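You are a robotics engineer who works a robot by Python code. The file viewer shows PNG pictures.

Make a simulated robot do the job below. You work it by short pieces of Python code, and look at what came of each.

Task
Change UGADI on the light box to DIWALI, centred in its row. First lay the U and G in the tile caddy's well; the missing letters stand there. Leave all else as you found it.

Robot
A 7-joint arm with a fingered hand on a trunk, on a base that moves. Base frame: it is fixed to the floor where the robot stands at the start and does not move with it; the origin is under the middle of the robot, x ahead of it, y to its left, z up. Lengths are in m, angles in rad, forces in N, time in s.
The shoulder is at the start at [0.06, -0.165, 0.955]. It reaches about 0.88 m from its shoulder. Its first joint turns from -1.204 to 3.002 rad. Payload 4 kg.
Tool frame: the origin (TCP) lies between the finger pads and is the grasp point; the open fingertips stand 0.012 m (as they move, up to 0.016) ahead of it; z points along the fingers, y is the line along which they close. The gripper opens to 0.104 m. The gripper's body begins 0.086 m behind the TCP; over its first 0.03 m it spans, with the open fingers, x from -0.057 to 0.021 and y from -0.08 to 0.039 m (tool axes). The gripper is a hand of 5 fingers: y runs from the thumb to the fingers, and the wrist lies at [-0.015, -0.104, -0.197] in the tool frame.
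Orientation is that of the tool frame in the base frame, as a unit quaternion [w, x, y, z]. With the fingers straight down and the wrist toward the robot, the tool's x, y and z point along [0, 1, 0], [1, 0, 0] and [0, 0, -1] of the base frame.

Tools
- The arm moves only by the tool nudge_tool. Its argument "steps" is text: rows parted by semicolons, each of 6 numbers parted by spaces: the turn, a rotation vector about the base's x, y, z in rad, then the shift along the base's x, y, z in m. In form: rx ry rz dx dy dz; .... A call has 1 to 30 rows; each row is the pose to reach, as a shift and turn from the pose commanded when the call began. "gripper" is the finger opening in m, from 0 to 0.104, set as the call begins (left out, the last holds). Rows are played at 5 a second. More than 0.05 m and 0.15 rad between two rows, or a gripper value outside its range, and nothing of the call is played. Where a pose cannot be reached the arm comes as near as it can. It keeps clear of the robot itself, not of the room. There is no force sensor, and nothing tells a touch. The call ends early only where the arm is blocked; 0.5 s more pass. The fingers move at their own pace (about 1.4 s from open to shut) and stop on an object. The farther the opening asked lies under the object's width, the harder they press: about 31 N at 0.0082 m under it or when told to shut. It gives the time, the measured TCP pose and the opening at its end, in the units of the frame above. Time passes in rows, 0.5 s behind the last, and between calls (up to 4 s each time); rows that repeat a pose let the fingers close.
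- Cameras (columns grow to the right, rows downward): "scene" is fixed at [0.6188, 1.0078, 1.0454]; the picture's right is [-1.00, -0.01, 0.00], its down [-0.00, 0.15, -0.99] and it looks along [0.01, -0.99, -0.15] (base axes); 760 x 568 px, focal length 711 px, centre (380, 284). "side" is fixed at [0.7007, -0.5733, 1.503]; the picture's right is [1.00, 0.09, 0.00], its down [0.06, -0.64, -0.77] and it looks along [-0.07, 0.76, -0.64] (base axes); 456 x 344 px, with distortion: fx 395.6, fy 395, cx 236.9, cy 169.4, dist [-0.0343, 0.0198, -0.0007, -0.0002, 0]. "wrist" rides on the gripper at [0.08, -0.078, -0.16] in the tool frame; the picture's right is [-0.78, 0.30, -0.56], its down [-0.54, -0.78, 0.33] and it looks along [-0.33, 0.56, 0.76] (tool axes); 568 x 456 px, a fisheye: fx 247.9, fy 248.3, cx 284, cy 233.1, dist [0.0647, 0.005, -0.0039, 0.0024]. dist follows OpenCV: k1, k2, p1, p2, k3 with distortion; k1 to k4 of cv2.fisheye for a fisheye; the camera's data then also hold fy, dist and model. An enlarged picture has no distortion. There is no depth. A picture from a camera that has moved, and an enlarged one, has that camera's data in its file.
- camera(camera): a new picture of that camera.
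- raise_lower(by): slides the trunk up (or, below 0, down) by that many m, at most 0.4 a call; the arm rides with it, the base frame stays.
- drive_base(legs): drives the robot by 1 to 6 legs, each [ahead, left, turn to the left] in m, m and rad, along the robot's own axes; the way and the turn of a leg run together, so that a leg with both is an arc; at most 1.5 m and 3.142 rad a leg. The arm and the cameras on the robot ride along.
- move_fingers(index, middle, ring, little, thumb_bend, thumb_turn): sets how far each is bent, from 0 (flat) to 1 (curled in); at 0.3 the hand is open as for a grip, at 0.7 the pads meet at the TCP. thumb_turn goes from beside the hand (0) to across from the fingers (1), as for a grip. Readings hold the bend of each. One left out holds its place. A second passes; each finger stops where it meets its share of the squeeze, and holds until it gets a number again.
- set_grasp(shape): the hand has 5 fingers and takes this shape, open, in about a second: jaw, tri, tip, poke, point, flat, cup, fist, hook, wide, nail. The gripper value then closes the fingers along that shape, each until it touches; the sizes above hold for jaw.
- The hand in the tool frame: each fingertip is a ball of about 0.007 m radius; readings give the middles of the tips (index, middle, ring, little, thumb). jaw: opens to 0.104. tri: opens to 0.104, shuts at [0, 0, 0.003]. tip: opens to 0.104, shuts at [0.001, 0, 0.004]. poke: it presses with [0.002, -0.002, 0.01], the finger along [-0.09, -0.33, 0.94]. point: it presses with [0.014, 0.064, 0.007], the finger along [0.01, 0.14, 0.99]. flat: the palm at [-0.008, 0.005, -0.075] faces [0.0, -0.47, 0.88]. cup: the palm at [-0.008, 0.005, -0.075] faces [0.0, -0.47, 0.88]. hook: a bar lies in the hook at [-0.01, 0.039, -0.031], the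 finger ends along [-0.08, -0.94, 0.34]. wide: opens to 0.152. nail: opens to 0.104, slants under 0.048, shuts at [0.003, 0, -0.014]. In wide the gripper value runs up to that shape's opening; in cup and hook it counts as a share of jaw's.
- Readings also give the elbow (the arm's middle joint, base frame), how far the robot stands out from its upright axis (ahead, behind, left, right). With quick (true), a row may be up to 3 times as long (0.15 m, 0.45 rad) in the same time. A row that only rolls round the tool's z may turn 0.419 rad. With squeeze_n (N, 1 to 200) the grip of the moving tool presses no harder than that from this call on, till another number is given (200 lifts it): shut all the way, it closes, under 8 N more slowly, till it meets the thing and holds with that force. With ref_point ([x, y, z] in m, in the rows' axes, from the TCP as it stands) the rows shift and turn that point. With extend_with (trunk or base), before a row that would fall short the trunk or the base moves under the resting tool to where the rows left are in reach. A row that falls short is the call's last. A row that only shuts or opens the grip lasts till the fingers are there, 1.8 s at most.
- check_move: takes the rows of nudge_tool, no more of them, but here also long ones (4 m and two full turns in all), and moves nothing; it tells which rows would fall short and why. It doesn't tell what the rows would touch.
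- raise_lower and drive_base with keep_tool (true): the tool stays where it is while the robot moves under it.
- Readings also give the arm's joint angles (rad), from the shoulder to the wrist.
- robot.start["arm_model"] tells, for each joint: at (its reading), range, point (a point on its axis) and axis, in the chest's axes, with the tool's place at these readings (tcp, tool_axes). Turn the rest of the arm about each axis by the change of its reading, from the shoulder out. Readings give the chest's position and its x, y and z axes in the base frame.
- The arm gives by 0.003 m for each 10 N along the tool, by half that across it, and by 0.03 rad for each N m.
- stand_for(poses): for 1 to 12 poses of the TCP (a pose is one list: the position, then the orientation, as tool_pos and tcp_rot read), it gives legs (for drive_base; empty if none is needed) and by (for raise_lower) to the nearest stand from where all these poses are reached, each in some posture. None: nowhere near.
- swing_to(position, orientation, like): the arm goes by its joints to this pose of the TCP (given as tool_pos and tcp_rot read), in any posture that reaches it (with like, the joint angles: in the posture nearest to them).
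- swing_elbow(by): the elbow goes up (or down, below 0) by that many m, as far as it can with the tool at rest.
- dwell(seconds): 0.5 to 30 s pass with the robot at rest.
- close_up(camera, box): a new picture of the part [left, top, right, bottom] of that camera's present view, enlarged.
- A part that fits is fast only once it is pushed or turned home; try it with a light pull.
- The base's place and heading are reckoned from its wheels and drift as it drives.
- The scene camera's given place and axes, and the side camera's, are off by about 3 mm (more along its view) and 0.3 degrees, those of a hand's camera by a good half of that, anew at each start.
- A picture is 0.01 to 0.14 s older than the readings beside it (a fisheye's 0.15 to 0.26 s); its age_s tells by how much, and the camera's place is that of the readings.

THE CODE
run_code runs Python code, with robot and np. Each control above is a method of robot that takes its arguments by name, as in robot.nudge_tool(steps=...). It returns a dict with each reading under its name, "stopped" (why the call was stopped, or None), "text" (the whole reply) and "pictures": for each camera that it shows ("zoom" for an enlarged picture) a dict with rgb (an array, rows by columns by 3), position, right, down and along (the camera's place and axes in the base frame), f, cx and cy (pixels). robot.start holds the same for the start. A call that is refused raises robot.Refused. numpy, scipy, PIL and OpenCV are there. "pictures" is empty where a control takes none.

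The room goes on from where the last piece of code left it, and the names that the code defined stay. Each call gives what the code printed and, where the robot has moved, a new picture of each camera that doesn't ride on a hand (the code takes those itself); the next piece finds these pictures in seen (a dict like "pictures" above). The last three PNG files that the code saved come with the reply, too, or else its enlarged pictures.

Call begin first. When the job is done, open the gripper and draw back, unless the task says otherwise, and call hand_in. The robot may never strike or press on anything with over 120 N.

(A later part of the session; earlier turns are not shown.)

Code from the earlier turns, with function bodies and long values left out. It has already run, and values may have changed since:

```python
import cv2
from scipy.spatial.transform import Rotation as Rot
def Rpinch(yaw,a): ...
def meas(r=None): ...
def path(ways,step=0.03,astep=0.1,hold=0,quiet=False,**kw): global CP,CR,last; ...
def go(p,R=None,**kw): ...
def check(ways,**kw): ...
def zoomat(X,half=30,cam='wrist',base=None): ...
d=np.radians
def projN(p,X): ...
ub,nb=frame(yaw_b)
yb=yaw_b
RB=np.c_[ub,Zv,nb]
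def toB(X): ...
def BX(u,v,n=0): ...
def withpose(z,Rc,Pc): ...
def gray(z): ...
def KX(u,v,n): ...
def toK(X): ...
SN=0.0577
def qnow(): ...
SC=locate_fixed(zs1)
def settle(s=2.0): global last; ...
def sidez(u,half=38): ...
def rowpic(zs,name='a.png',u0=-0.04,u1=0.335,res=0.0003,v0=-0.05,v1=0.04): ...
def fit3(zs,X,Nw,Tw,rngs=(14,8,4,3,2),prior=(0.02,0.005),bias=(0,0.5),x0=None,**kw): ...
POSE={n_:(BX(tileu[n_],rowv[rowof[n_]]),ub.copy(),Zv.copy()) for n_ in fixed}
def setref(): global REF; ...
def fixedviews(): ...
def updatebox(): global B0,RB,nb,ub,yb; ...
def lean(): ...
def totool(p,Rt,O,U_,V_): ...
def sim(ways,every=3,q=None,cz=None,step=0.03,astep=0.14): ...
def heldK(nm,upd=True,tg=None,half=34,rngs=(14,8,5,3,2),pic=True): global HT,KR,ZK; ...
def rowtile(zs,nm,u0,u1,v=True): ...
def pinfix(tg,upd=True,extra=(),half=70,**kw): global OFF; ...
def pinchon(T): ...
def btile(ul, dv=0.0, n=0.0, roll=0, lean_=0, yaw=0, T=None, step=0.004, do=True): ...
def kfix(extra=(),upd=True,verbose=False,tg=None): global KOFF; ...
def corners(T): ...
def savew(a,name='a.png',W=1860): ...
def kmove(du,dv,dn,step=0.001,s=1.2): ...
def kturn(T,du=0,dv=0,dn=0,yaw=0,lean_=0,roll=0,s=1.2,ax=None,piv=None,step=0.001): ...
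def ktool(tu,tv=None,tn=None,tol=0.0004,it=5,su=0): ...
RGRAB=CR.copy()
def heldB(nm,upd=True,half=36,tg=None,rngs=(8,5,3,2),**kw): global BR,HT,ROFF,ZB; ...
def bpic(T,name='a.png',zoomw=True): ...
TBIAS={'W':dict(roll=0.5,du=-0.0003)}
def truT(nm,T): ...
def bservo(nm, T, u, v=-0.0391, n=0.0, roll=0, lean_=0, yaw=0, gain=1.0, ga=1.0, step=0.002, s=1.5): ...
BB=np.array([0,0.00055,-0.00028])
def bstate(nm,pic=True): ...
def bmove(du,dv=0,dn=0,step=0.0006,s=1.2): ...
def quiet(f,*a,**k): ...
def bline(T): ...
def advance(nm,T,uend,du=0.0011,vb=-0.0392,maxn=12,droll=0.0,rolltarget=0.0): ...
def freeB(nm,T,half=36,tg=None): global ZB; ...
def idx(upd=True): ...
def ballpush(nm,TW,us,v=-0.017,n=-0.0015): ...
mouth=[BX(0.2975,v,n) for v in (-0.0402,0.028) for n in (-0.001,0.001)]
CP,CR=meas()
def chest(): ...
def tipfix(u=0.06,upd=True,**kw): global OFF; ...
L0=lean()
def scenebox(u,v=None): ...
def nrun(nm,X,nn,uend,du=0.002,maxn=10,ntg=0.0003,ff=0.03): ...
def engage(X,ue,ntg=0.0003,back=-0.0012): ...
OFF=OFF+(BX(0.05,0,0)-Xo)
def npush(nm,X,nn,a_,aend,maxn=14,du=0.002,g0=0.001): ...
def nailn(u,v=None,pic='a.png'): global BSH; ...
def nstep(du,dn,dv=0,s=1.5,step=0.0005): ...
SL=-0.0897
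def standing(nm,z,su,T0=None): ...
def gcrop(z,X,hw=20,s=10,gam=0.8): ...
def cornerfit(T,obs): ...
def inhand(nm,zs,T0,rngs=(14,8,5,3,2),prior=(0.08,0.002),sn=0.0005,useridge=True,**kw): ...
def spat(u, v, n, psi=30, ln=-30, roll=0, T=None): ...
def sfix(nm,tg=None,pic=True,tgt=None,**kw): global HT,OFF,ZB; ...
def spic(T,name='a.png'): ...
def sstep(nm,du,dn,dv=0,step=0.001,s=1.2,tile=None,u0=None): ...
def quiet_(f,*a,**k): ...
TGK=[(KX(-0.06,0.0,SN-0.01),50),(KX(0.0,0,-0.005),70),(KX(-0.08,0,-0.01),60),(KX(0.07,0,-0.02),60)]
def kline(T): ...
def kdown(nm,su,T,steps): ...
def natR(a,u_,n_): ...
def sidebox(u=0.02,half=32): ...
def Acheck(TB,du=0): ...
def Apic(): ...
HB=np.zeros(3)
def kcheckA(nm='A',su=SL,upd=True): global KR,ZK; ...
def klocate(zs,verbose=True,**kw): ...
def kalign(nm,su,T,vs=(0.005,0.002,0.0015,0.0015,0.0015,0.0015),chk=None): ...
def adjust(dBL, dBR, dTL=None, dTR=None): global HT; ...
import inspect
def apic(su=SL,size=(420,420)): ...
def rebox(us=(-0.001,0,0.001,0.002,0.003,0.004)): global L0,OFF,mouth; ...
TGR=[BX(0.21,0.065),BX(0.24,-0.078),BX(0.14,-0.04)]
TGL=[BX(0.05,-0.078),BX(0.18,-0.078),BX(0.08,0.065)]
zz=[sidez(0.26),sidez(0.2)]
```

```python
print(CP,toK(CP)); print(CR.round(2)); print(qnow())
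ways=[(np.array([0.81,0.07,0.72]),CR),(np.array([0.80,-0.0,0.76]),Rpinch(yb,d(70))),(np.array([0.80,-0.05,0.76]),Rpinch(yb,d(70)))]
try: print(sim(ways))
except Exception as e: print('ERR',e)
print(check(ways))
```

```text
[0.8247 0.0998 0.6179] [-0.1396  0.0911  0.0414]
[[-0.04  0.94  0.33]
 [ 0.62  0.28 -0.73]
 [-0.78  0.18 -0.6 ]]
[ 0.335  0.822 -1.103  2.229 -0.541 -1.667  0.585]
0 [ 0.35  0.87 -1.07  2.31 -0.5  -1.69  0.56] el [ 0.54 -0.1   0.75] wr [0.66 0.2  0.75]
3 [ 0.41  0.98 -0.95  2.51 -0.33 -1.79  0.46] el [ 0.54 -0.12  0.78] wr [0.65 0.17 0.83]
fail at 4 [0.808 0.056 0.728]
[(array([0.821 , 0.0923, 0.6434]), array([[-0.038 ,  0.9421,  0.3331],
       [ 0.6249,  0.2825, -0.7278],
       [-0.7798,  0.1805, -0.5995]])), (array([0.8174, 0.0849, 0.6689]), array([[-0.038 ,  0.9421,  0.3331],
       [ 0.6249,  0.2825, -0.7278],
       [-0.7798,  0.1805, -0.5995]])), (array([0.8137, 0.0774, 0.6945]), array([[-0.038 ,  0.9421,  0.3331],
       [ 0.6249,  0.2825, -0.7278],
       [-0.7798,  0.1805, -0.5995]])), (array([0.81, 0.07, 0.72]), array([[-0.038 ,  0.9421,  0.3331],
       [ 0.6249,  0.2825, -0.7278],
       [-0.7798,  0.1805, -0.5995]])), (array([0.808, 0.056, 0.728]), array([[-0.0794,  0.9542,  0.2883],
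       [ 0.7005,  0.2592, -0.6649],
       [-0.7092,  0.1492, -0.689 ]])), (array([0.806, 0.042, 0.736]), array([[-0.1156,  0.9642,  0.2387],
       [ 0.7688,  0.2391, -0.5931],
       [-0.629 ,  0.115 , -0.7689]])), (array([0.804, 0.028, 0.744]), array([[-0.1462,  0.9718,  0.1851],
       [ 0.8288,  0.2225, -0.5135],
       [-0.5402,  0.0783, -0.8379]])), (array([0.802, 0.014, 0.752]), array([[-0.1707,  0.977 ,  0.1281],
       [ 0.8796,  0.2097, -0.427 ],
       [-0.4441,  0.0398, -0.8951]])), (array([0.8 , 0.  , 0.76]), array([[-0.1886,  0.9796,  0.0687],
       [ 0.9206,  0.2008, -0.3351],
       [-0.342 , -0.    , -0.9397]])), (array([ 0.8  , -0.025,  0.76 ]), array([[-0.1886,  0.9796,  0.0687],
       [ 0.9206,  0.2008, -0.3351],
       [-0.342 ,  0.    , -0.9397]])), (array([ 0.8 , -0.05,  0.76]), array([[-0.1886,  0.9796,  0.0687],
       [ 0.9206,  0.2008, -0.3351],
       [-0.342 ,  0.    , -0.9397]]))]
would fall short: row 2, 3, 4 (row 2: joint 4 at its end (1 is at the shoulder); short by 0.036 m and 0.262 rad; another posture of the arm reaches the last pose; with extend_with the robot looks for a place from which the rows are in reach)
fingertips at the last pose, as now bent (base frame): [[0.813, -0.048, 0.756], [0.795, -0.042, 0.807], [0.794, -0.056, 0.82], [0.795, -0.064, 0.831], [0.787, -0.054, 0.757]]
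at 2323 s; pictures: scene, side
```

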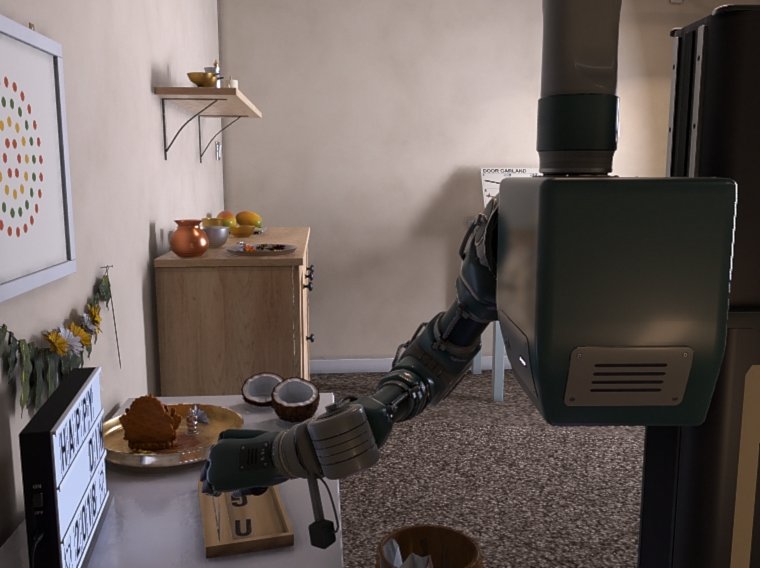

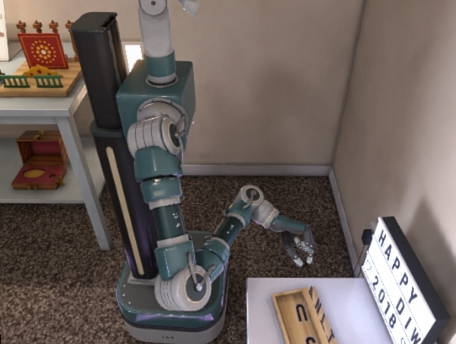

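```python
ways=[(np.array([0.85,0.08,0.66]),CR),(np.array([0.88,-0.02,0.69]),Rpinch(yb,d(55))),(np.array([0.88,-0.10,0.72]),Rpinch(yb,d(75)))]
r=sim(ways); print(check(ways)); print(RGRAB.round(2))
```

```text
0 [ 0.37  0.86 -1.06  2.26 -0.48 -1.66  0.56] el [ 0.54 -0.1   0.75] wr [0.67 0.19 0.75]
3 [ 0.44  1.05 -0.84  2.27 -0.01 -1.52  0.53] el [ 0.54 -0.14  0.81] wr [0.72 0.12 0.82]
6 [ 0.46  1.33 -0.62  2.13  0.58 -1.21  0.47] el [ 0.5  -0.18  0.89] wr [0.76 0.01 0.88]
8 [ 0.41  1.55 -0.56  1.95  1.06 -0.88  0.3 ] el [ 0.47 -0.19  0.96] wr [ 0.77 -0.09  0.91]
every row is in reach
fingertips at the last pose, as now bent (base frame): [[0.893, -0.098, 0.716], [0.876, -0.097, 0.767], [0.876, -0.111, 0.78], [0.876, -0.12, 0.789], [0.867, -0.104, 0.717]]
[[-0.16  0.99  0.01]
 [ 0.92  0.14  0.37]
 [ 0.37  0.07 -0.93]]
at 2323 s; pictures: scene, side
```

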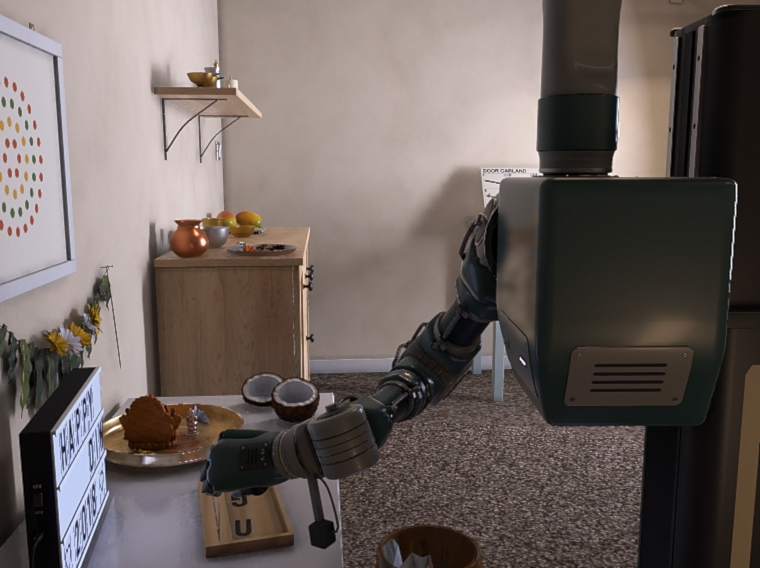

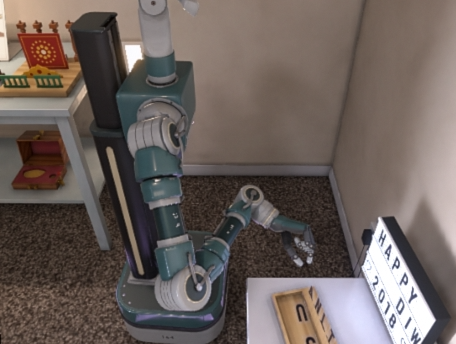

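```python
path([(np.array([0.85,0.08,0.66]),CR),(np.array([0.87,0.06,0.70]),Rpinch(yb,d(50)))],step=0.02,astep=0.08)
last=robot.drive_base(legs=[[-0.003,-0.185,0]]); print(last['stopped'],last['robot x, y, heading'],last['tool_pos'],last['joint angles'],last['elbow'],last['chest position']); CP,CR=meas()
```

```text
at [0.8684 0.062  0.6987] err mm [-1.6  2.  -1.3] rot [ 0.004  0.005 -0.   ] gap 0.0102 q [0.557, 0.904, -0.782, 2.267, 0.145, -1.73, 0.408] chest z 0.9672
None [0.3838, 0.1274, 0.012] [0.8691, -0.1246, 0.6999] [0.557, 0.904, -0.784, 2.267, 0.141, -1.73, 0.408] [0.5773, -0.2972, 0.787] [0.3853, 0.1229, 0.968]
at 2327 s; pictures: scene, side
```

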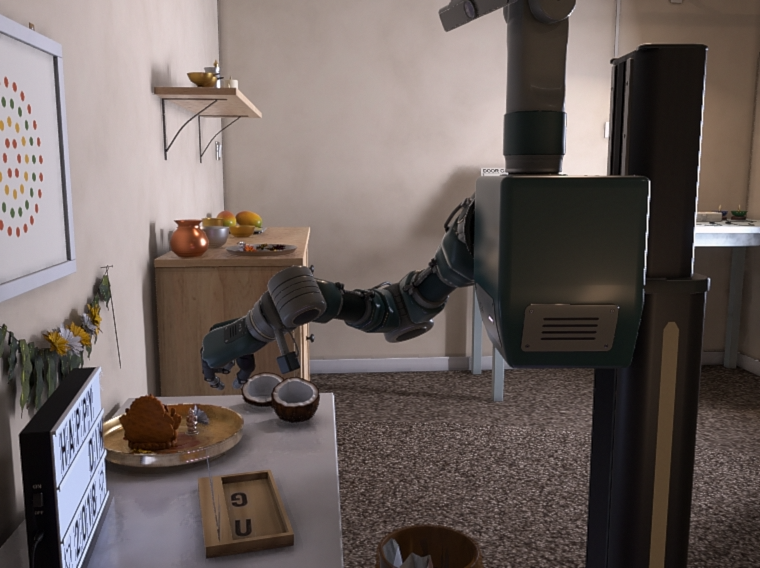

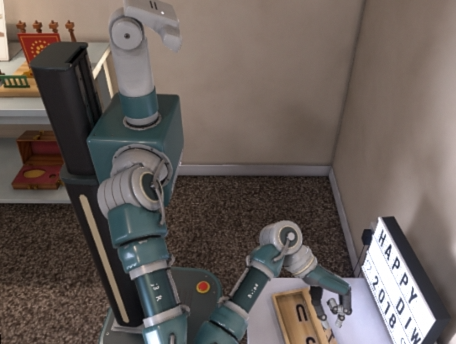

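```python
ways=[(np.array([0.90,-0.12,0.76]),Rpinch(yb,d(75))),(np.array([0.90,-0.12,0.78]),Rpinch(yb,d(95)))]
r=sim(ways); print(check(ways))
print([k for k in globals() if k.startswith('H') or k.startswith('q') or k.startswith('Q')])
print(KX(SL+0.0157,0.038,0.058), KX(0,0,0))
```

```text
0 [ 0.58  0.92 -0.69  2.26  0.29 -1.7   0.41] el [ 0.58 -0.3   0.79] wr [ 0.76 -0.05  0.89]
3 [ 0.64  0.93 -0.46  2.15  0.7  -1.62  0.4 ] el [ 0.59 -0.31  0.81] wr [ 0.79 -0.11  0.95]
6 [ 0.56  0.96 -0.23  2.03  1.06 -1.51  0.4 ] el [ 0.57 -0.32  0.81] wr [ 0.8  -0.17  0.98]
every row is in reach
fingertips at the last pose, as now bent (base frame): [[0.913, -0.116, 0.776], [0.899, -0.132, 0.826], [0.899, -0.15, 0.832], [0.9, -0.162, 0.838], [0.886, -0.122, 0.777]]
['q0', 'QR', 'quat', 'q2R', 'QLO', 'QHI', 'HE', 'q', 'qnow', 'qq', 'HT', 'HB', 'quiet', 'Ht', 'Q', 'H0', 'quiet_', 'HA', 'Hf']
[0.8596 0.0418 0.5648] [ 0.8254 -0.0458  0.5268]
at 2327 s; pictures: scene, side
```

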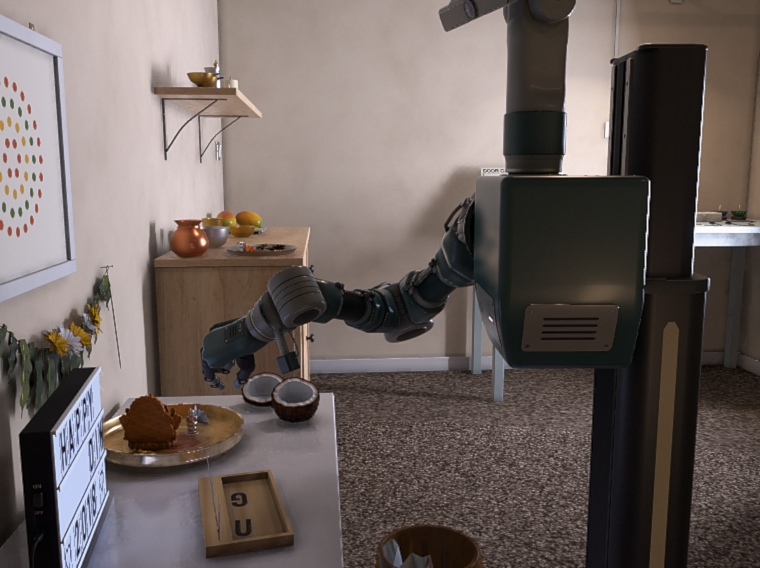

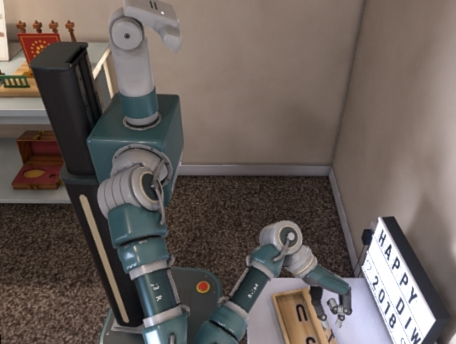

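```python
path([(np.array([0.90,-0.12,0.76]),Rpinch(yb,d(75))),(np.array([0.90,-0.12,0.78]),Rpinch(yb,d(95)))],step=0.02,astep=0.08)
last=robot.raise_lower(by=-0.08,keep_tool=True); print(last['stopped'],last['tool_pos'],last['joint angles'],last['elbow'],last['chest position']); CP,CR=meas()
KOFF=np.array([3.3,5.7,-0.2])*1e-3
ways=[(KX(0.0,0.14,0.058),RGRAB),(KX(SL+0.0157,0.085,0.058)-KOFF,RGRAB)]
r=sim(ways); print(check(ways))
```

```text
at [ 0.9005 -0.1199  0.7807] err mm [0.5 0.1 0.7] rot [-0.    -0.002  0.002] gap 0.0102 q [0.562, 0.953, -0.227, 2.037, 1.045, -1.52, 0.396] chest z 0.9689
None [0.9003, -0.1203, 0.7808] [0.81, 0.941, -0.257, 2.002, 1.145, -1.698, 0.428] [0.6091, -0.3086, 0.764] [0.3854, 0.1223, 0.8905]
0 [ 0.71  0.93 -0.23  2.04  1.13 -1.63  0.48] el [ 0.6  -0.31  0.75] wr [ 0.8  -0.17  0.95]
3 [ 0.44  0.86 -0.19  2.14  1.04 -1.41  0.59] el [ 0.56 -0.29  0.69] wr [ 0.78 -0.14  0.87]
6 [ 0.29  0.74 -0.29  2.21  0.82 -1.31  0.69] el [ 0.54 -0.27  0.65] wr [ 0.76 -0.09  0.8 ]
7 [ 0.27  0.7  -0.34  2.23  0.73 -1.29  0.72] el [ 0.54 -0.25  0.64] wr [ 0.75 -0.07  0.78]
every row is in reach
fingertips at the last pose, as now bent (base frame): [[0.869, 0.042, 0.609], [0.853, 0.012, 0.652], [0.853, -0.007, 0.653], [0.853, -0.02, 0.655], [0.843, 0.037, 0.607]]
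at 2332 s; pictures: scene, side
```

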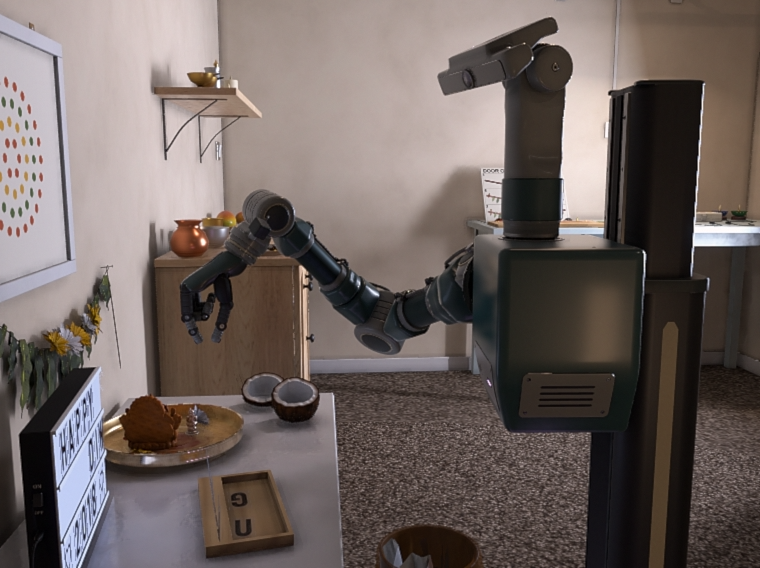

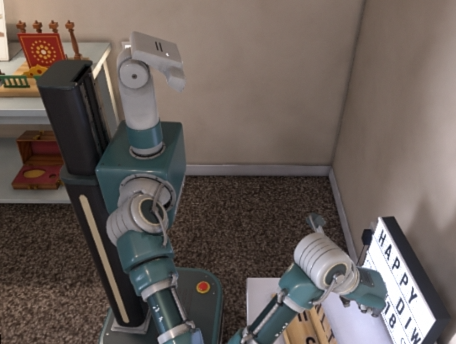

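```python
path(ways,step=0.02,astep=0.08); settle(1.0)
p,Rt,zc=kfix(tg=TGK,verbose=True)
```

```text
at [0.8558 0.0375 0.6111] err mm [-0.5  1.4 -0.9] rot [-0.002  0.006  0.   ] gap 0.0102 q [0.279, 0.691, -0.349, 2.229, 0.728, -1.309, 0.721] chest z 0.8875
kfit 204 215 0.15 coarse [ 3.1 -1.7  0. ] x [ 0.34  0.07 -0.79  0.17  0.25  0.47] sd [1.21 1.47 0.3  0.03 0.04 0.12]
tool K [-76.74  84.39  56.88] rot [-1.8  5.1  3.7] n 204 215 0.15 KOFF [ 1.4  8.  -0.8]
at 2336 s; pictures: scene, side, 3910_zoom.png, 3911_zoom.png, 3912_zoom.png
```

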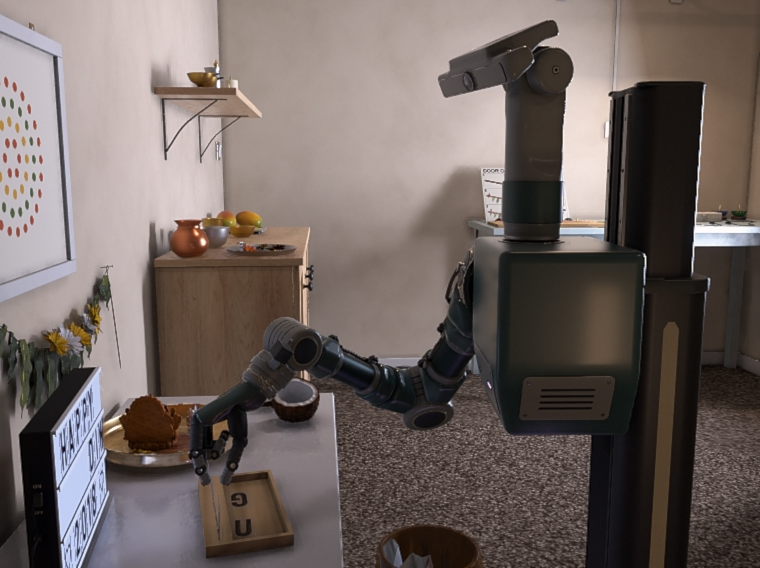

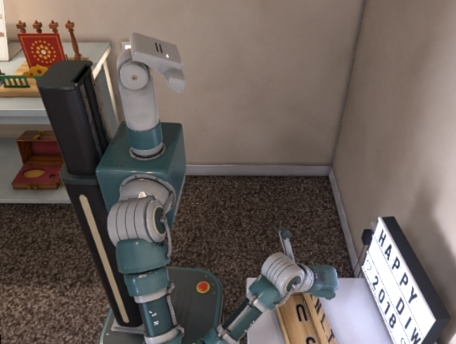

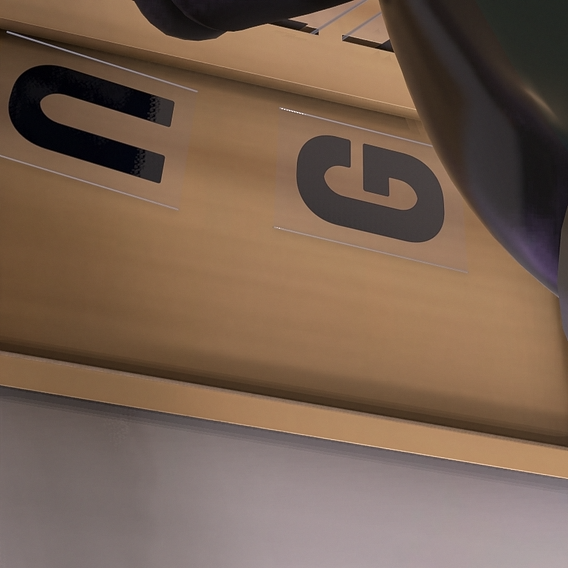

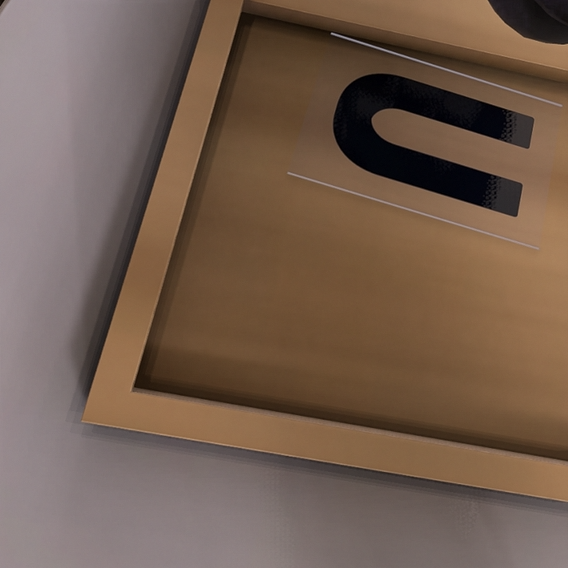

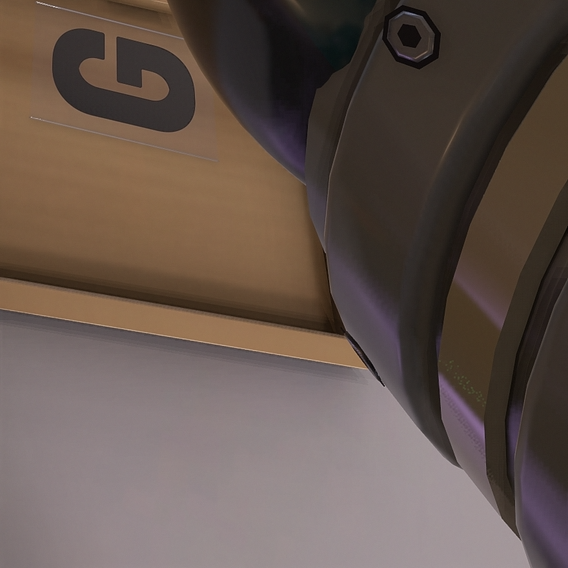

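```python
for i in range(3):
    p,Rt,zc=kfix(tg=TGK,extra=[(KX(SL,0.025,SN),36)]); r_=Rot.from_matrix(Rt@meas()[1].T).as_rotvec(); ROFF=Rot.from_rotvec([0,0,r_[2]]).as_matrix(); print(r_*1e3)
TA=standing('A',zc[0],SL); print([(toK(c)*1e3).round(1) for c in corners(TA)])
im=np.asarray(zc[0]['rgb']).astype(np.uint8).copy()
for q in projN(zc[0],np.array(corners(TA))): cv2.drawMarker(im,(int(q[0]),int(q[1])),(255,0,0),cv2.MARKER_CROSS,7,1)
savew(im)
```

```text
tool K [-76.73  84.47  56.87] rot [-1.6  5.2  3.7] n 243 256 0.19 KOFF [ 1.4  8.  -0.7]
[ 0.4636 -0.4169  3.2947]
tool K [-76.73  84.48  56.86] rot [-1.5  5.2  3.8] n 243 256 0.19 KOFF [ 1.4  8.  -0.7]
[ 0.5288 -0.4093  3.4079]
tool K [-76.73  84.49  56.86] rot [-1.5  5.2  3.8] n 243 256 0.19 KOFF [ 1.4  8.  -0.7]
[ 0.5479 -0.4025  3.4036]
A c [-89.43  20.06  56.99] roll 1.21 yaw -0.41 lean -3.09 19 21
[array([-105.7,  -13.2,   58.9]), array([-107.1,   52.6,   55.3]), array([-71.7, -12.5,  58.6]), array([-73.1,  53.4,  55.1])]
at 2336 s; pictures: a.png
```

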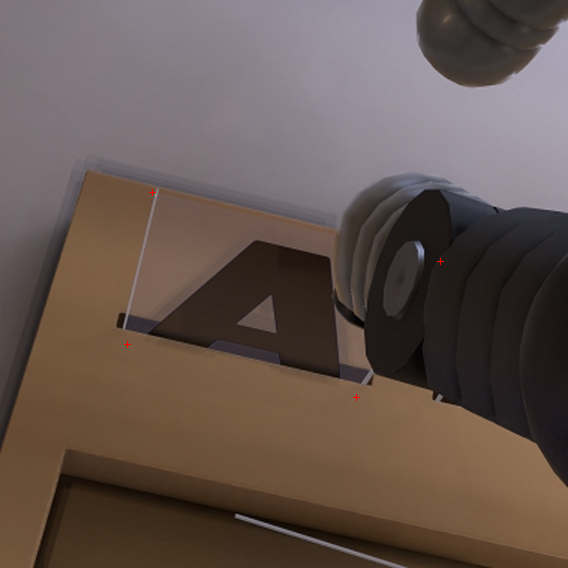

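```python
def tipsK(p,Rt): f=np.array(last['fingertips']); print('  index',(toK(p+Rt@f[0])*1e3).round(1),'thumb',(toK(p+Rt@f[4])*1e3).round(1),'gap',last['finger_gap'])
tipsK(p,Rt)
go(CP,CR,gripper=0.016,quiet=True)
x=toK(p); kmove(SL+0.0157-x[0],0.066-x[1],0.057-x[2],step=0.004); p,Rt,zc=kfix(tg=TGK,extra=[(KX(SL,0.025,SN),36)]); tipsK(p,Rt)
s=withpose(zoomat(KX(SL,0.04,SN),half=64,cam='scene'),*SC); savew(np.hstack([zc[0]['rgb'],s['rgb'][:568]]))
```

```text
index [-77.7  82.   70. ] thumb [-79.6  80.8  43.8] gap 0.0102
tool K [-74.59  67.43  56.42] rot [-1.6  5.4  3.9] n 189 208 0.19 KOFF [0.7 8.4 0.7]
  index [-74.6  65.6  70.8] thumb [-78.2  63.6  41.4] gap 0.0136
at 2339 s; pictures: scene, side, a.png
```

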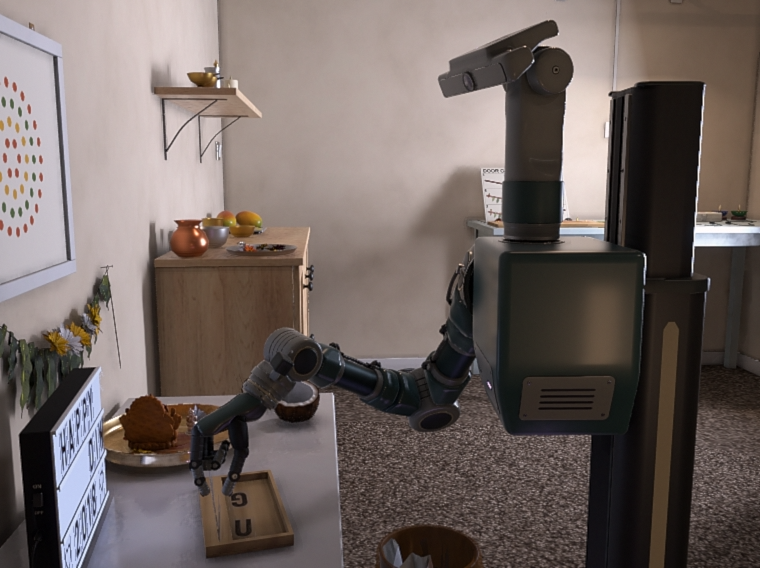

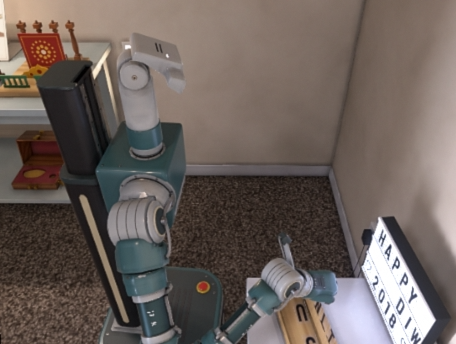

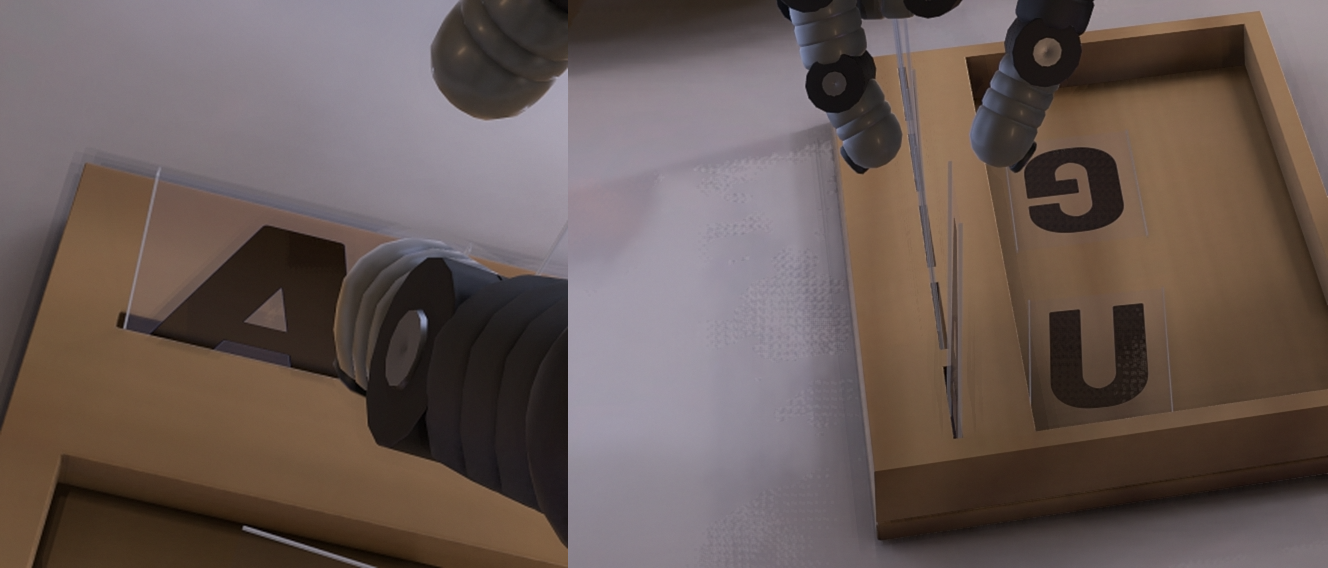

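```python
x=toK(p); kmove(SL+0.0157-x[0],0.038-x[1],0.0568-x[2],step=0.003)
go(CP,CR,gripper=0.010,quiet=True)
p,Rt,zc=ktool(SL+0.0157,0.038,0.0572); tipsK(p,Rt)
p,Rt,zc=kfix(tg=TGK,extra=[(KX(SL,0.025,SN),40)]); TA=standing('A',zc[0],SL)
s=withpose(zoomat(KX(SL,0.04,SN),half=64,cam='scene'),*SC); savew(np.hstack([zc[0]['rgb'],s['rgb'][:568]]))
```

```text
tool K [-73.43  37.48  56.29] rot [-2.5  6.6  4.2] n 107 108 0.15 KOFF [0.4 7.7 0.2]
tool K [-74.71  37.78  57.35] rot [-3.5  3.7  4. ] n 111 113 0.11 KOFF [0.5 8.7 0.1]
tool K [-73.21  37.53  56.58] rot [-1.8  5.9  3.7] n 106 108 0.14 KOFF [ 0.2  7.5 -0.3]
tool K [-74.24  38.23  57.43] rot [0.2 5.6 3.9] n 111 113 0.15 KOFF [0.4 8.1 0.1]
  index [-74.9  35.2  70.2] thumb [-77.1  35.1  45.3] gap 0.0099
tool K [-74.27  38.24  57.42] rot [0.  5.5 4. ] n 133 139 0.18 KOFF [0.4 8.1 0.1]
A c [-89.75  21.57  58.56] roll -0.09 yaw -0.16 lean 2.53 126 132
at 2350 s; pictures: scene, side, a.png
```

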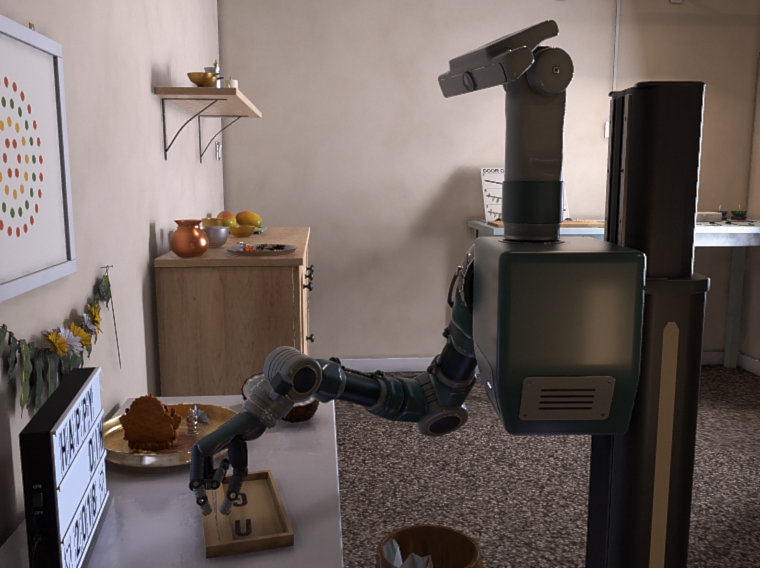

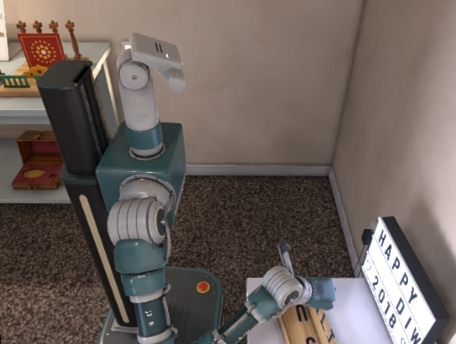

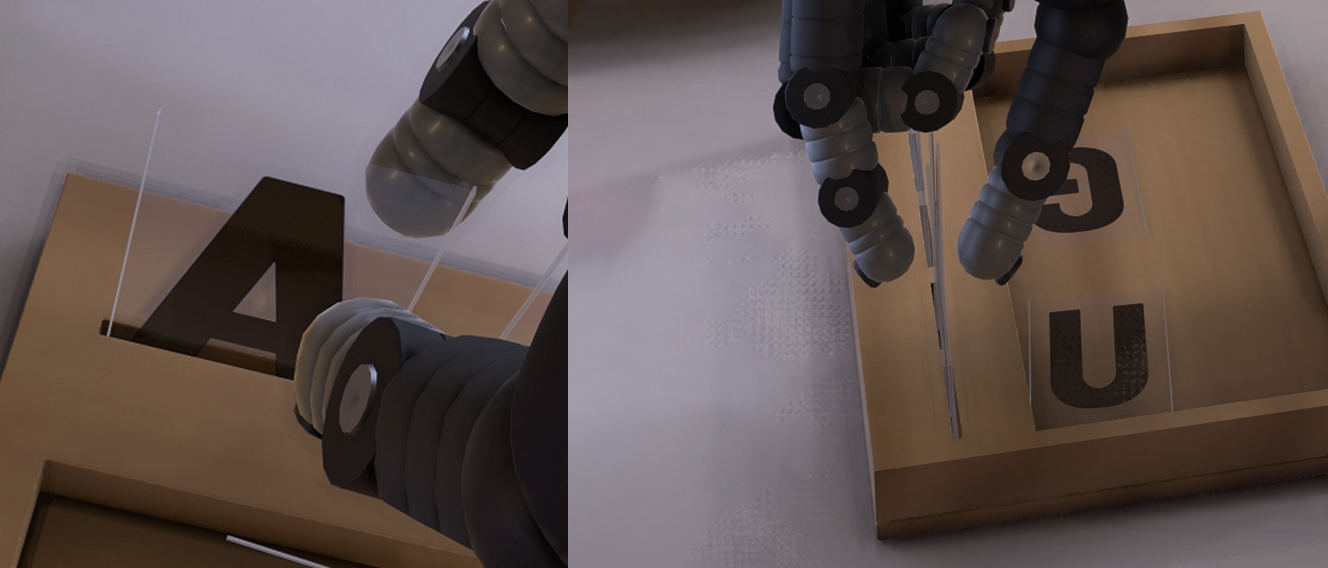

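```python
FC=np.array([[0.0015,0.0041,0.0042],[0.0004,-0.0084,0.0029]])
def predc(p,Rt,T): 
    O,U_,V_=T; c=np.array([[(p+Rt@f-O)@U_,(p+Rt@f-O)@V_,(p+Rt@f-O)@np.cross(V_,U_)] for f in FC]); print('  predicted contacts',(c*1e3).round(1).tolist()); return c
c=predc(p,Rt,TA)
```

```text
predicted contacts [[13.2, 13.7, 3.0], [12.9, 13.2, -9.6]]
at 2350 s; pictures: none, as the robot has not moved
```

```python
kmove(-0.0005,0,0.0004,s=1.5); p,Rt,zc=kfix(tg=TGK,extra=[(KX(SL,0.025,SN),40)]); TA=standing('A',zc[0],SL); c=predc(p,Rt,TA)
if 0.0116<c[:,0].mean()<0.0129:
    go(CP,CR,gripper=0.0,squeeze_n=3,quiet=True); settle(1.5); print(last['finger_gap'],last['fingertips'])
    p,Rt,zc=kfix(tg=TGK,extra=[(KX(SL,0.025,SN),40)]); TA=standing('A',zc[0],SL); HT=totool(p,Rt,*TA); pinchon(HT)
    im=heldK('A',tg=TGK); pinchon(HT); savew(im)
```

```text
tool K [-75.31  38.12  58.32] rot [-1.3  5.1  4.2] n 135 142 0.19 KOFF [ 0.7  8.8 -0. ]
A c [-89.72  21.7   58.55] roll -0.05 yaw -0.08 lean 2.60 125 131
  predicted contacts [[12.1, 13.5, 3.9], [11.8, 13.0, -8.7]]
0.0 [[0.0015, 0.0048, 0.0038], [-0.0094, -0.0035, -0.0532], [-0.025, -0.0074, -0.0603], [-0.0354, -0.007, -0.0659], [0.0, -0.0075, 0.0033]]
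tool K [-75.4   38.03  58.32] rot [-1.   5.1  4.2] n 157 167 0.13 KOFF [ 0.7  8.9 -0.1]
A c [-89.53  22.11  58.77] roll 0.36 yaw 0.30 lean 3.61 114 120
  contacts on tile [array([12.2, 13.4,  4. ]), array([11.9, 11.8, -8.3])]
tool K [-75.38  38.02  58.32] rot [-0.9  5.1  4.2] n 159 169 0.12 KOFF [ 0.7  8.8 -0.1]
  tile c [-89.45  21.41  59.09] roll 0.39 yaw -0.69 lean 3.83 corners [array([-106.25,  -11.63,   57.08]), array([-72.26, -11.4 ,  56.68])] 136 144 0.29 | in hand [ 7.  -2.3 20.5]
  contacts on tile [array([12.1, 14.1,  3.8]), array([12. , 12.5, -8.5])]
at 2355 s; pictures: scene, side, a.png
```

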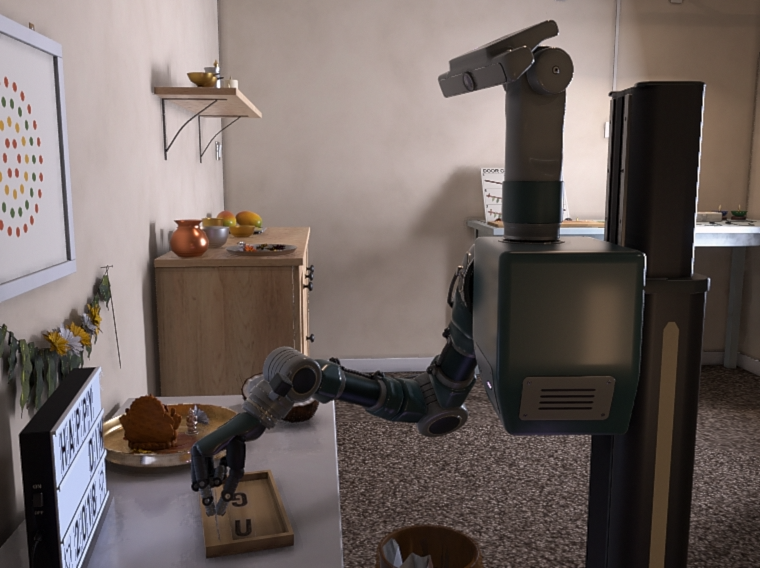

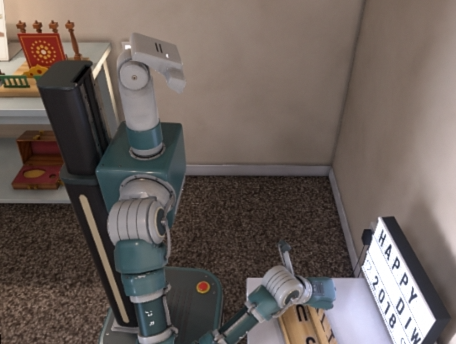

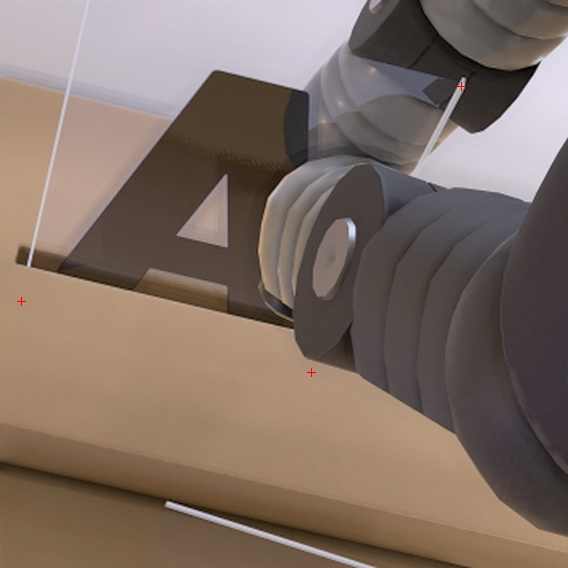

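```python
kmove(0,0.008,-0.0012,step=0.002); im=heldK('A',tg=TGK); pinchon(HT)
kmove(0,0.012,0,step=0.003); im=heldK('A',tg=TGK); pinchon(HT); savew(im)
```

```text
tool K [-75.01  45.98  56.5 ] rot [-0.8  5.1  3.8] n 171 182 0.17 KOFF [ 0.2  8.3 -0.1]
  tile c [-89.16  29.42  57.82] roll 0.05 yaw -0.85 lean 1.49 corners [array([-106.14,   -3.58,   57.21]), array([-72.15,  -3.55,  56.7 ])] 140 147 0.24 | in hand [ 7.1 -1.8 20.5]
  contacts on tile [array([12.1, 14. ,  3.8]), array([12. , 12.8, -8.5])]
tool K [-74.38  57.13  56.9 ] rot [-2.4  5.9  3.7] n 197 229 0.19 KOFF [ 0.8  7.8 -1. ]
  tile c [-88.56  40.99  57.81] roll 0.34 yaw 0.49 lean 1.91 corners [array([-105.36,    7.91,   56.57]), array([-71.36,   8.11,  56.85])] 156 158 0.29 | in hand [ 7.3 -2.1 20.1]
  contacts on tile [array([12.3, 13.5,  3.9]), array([11.9, 12.3, -8.5])]
at 2360 s; pictures: scene, side, a.png
```

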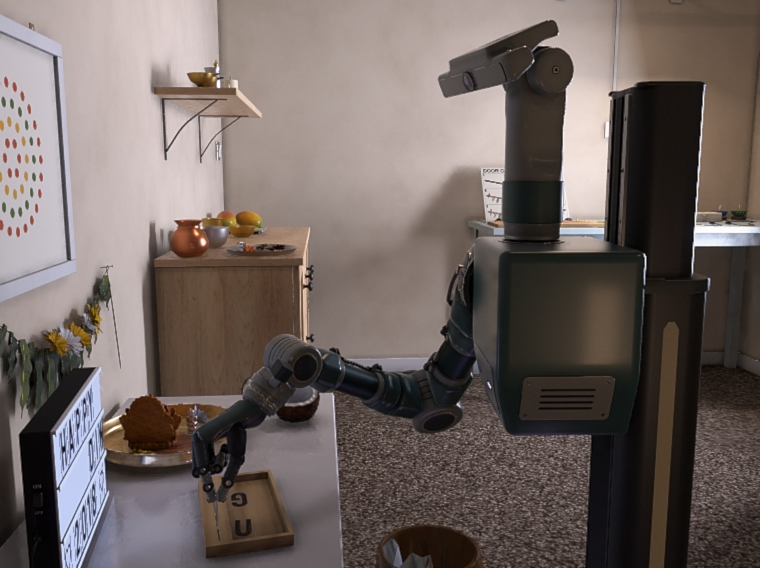

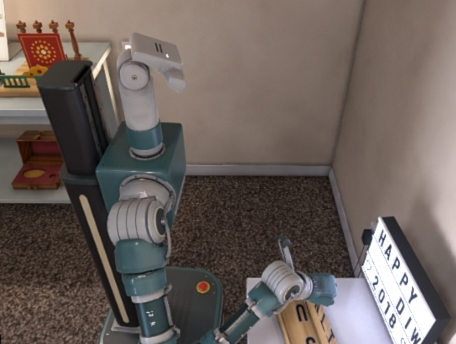

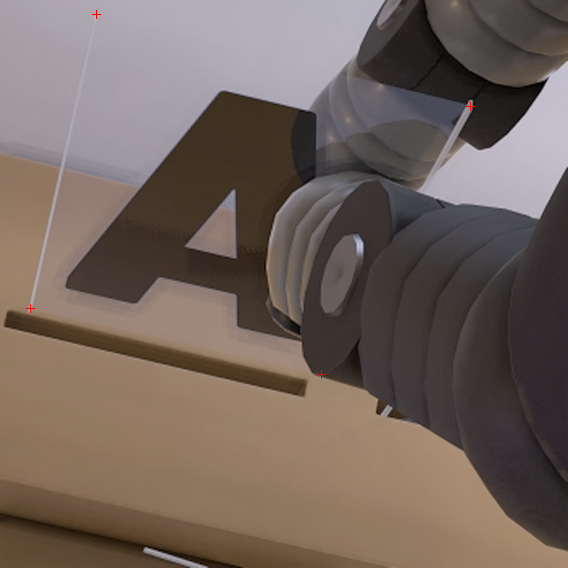

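```python
kmove(0,0.075,0,step=0.008,s=0.5)
OFF=np.array([1.2,9.0,-1.8])*1e-3
p_,R_=btile(0.305,0.04,-0.07,do=False); print(p_, Rot.from_matrix(R_@CR.T).as_rotvec()); ways=[(p_,R_)]; r=sim(ways); print(check(ways))
go(p_,R_,step=0.008,astep=0.03); settle(1.0)
p,Rt,zc=pinfix(TGR,rngs=(25,14,8,5,3,2),verbose=True); print(Rot.from_matrix(Rt@meas()[1].T).as_rotvec()*1e3)
```

```text
[ 1.0165 -0.1723  0.6767] [ 0.0118 -0.0248 -0.0985]
0 [ 0.4   0.74 -0.28  2.2   0.87 -1.39  0.71] el [ 0.56 -0.26  0.66] wr [ 0.77 -0.09  0.83]
3 [ 0.45  0.79 -0.2   1.98  1.   -1.32  0.53] el [ 0.57 -0.28  0.68] wr [ 0.82 -0.16  0.84]
6 [ 0.55  0.81 -0.18  1.72  1.09 -1.28  0.34] el [ 0.59 -0.28  0.69] wr [ 0.87 -0.22  0.84]
8 [ 0.66  0.8  -0.19  1.5   1.13 -1.27  0.2 ] el [ 0.61 -0.28  0.71] wr [ 0.9  -0.27  0.84]
every row is in reach
fingertips at the last pose, as now bent (base frame): [[1.022, -0.168, 0.673], [1.009, -0.199, 0.721], [1.007, -0.217, 0.721], [1.008, -0.229, 0.723], [1.01, -0.17, 0.673]]
at [ 1.0172 -0.1716  0.675 ] err mm [ 0.7  0.7 -1.7] rot [ 0.003  0.005 -0.002] gap 0.0 q [0.658, 0.799, -0.19, 1.51, 1.129, -1.271, 0.208] chest z 0.8884
fit n 2842/2988 rms 0.23 [-1.14  1.72 -0.84  1.16 -0.17 -0.6 ] sd [0.08 0.08 0.11 0.02 0.02 0.03]
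pinch [334.84  46.03 -70.8 ] off [-8.3 -2.3  3.7] index [334.5  46.9 -65.4] thumb [334.2  45.7 -77.8] rot [-4.  2.  3.]
[-0.5171 -0.1893  4.3254]
at 2371 s; pictures: scene, side, 4012_zoom.png, 4013_zoom.png, 4014_zoom.png
```

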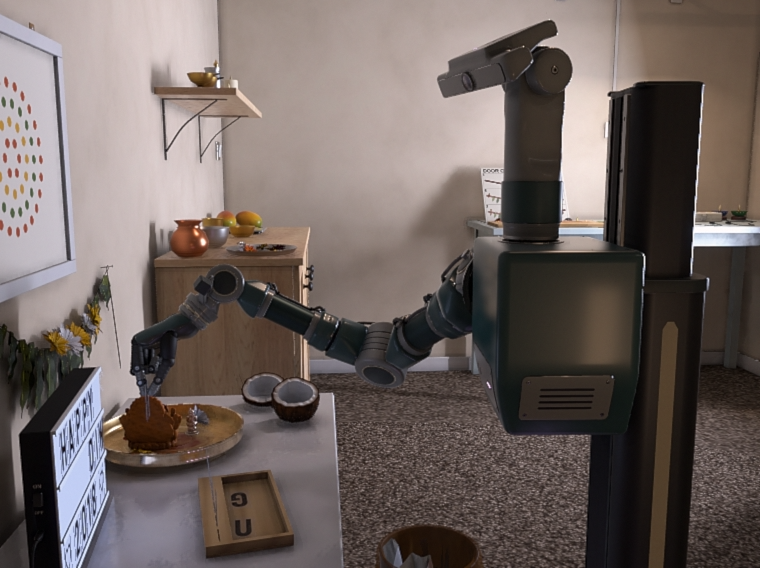

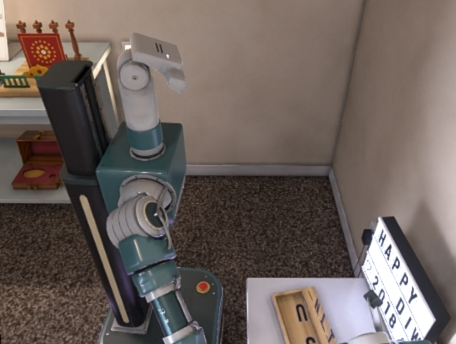

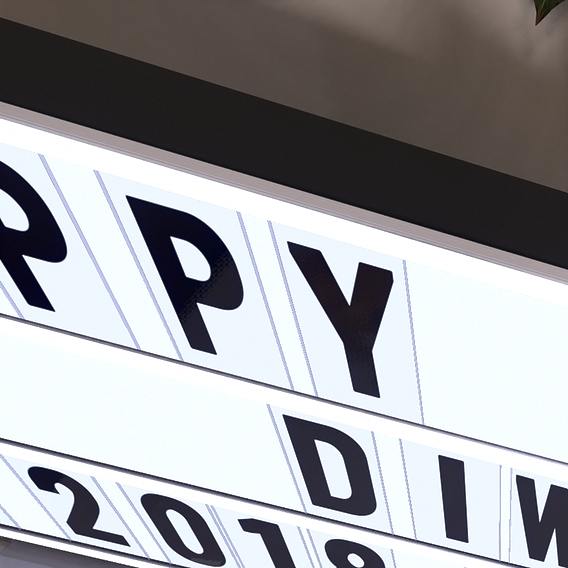

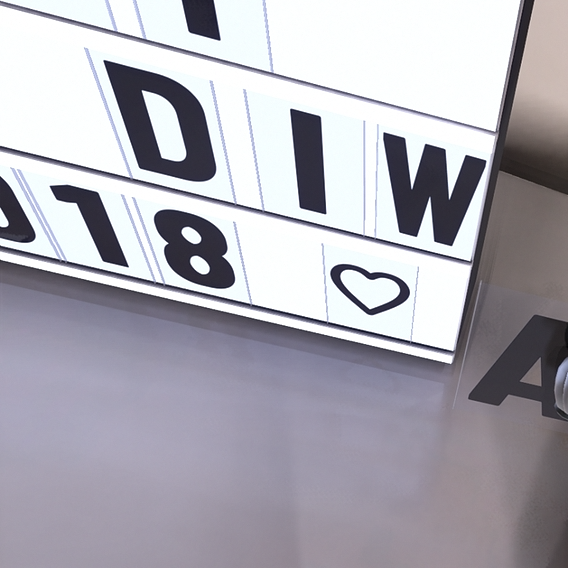

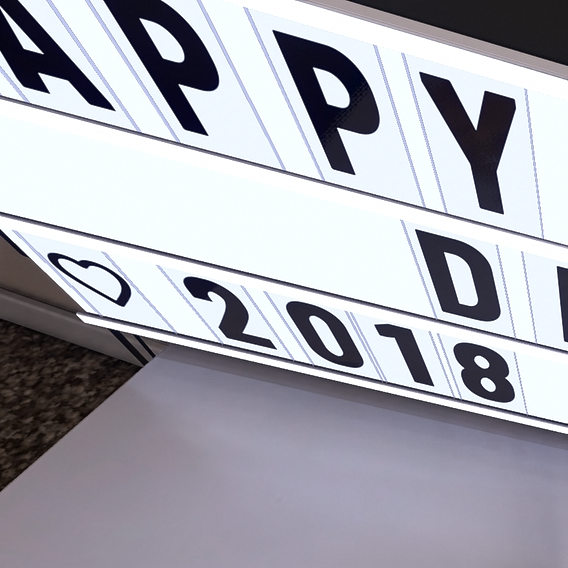

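```python
ROFF=Rot.from_rotvec([0,0,0.004]).as_matrix()
btile(0.306,0.004,-0.03); settle(1.0); T=heldB('A')
btile(0.306,0.001,0.0,step=0.003); settle(1.2); BB=np.zeros(3); T=bstate('A')
```

```text
pinch [335.42  10.09 -31.7 ] off [-8.5 -2.8  3.5] index [335.1  10.9 -26.3] thumb [334.8   9.7 -38.7] rot [-5.  3.  3.]
  tile c [322.82  -2.61 -30.2 ] roll -0.06 yaw 0.04 lean 0.10 left corners [array([305.78, -35.59, -30.27]), array([305.85,  30.41, -30.15])] 158 161 0.33 | in hand [ 7.3 -2.1 20.2]
pinch [335.54   8.12  -1.46] off [-8.5 -2.3  3.5] index [335.2   8.9   3.9] thumb [334.9   7.8  -8.4] rot [-2.  5.  1.]
  tile c [322.93  -4.32  -0.1 ] roll -0.05 yaw 0.11 lean 0.06 left corners [array([305.9 , -37.31,  -0.17]), array([305.96,  28.69,  -0.1 ])] 146 155 0.29 | in hand [ 7.4 -2.2 19.9]
  TRUE c [322.93  -4.32  -0.1 ] roll -0.05 yaw 0.11 lean 0.06 [array([305.9 , -37.31,  -0.17]), array([305.96,  28.69,  -0.1 ])] read-cmd [-1.1 -1.1  0. ]
at 2379 s; pictures: scene, side, a.png
```

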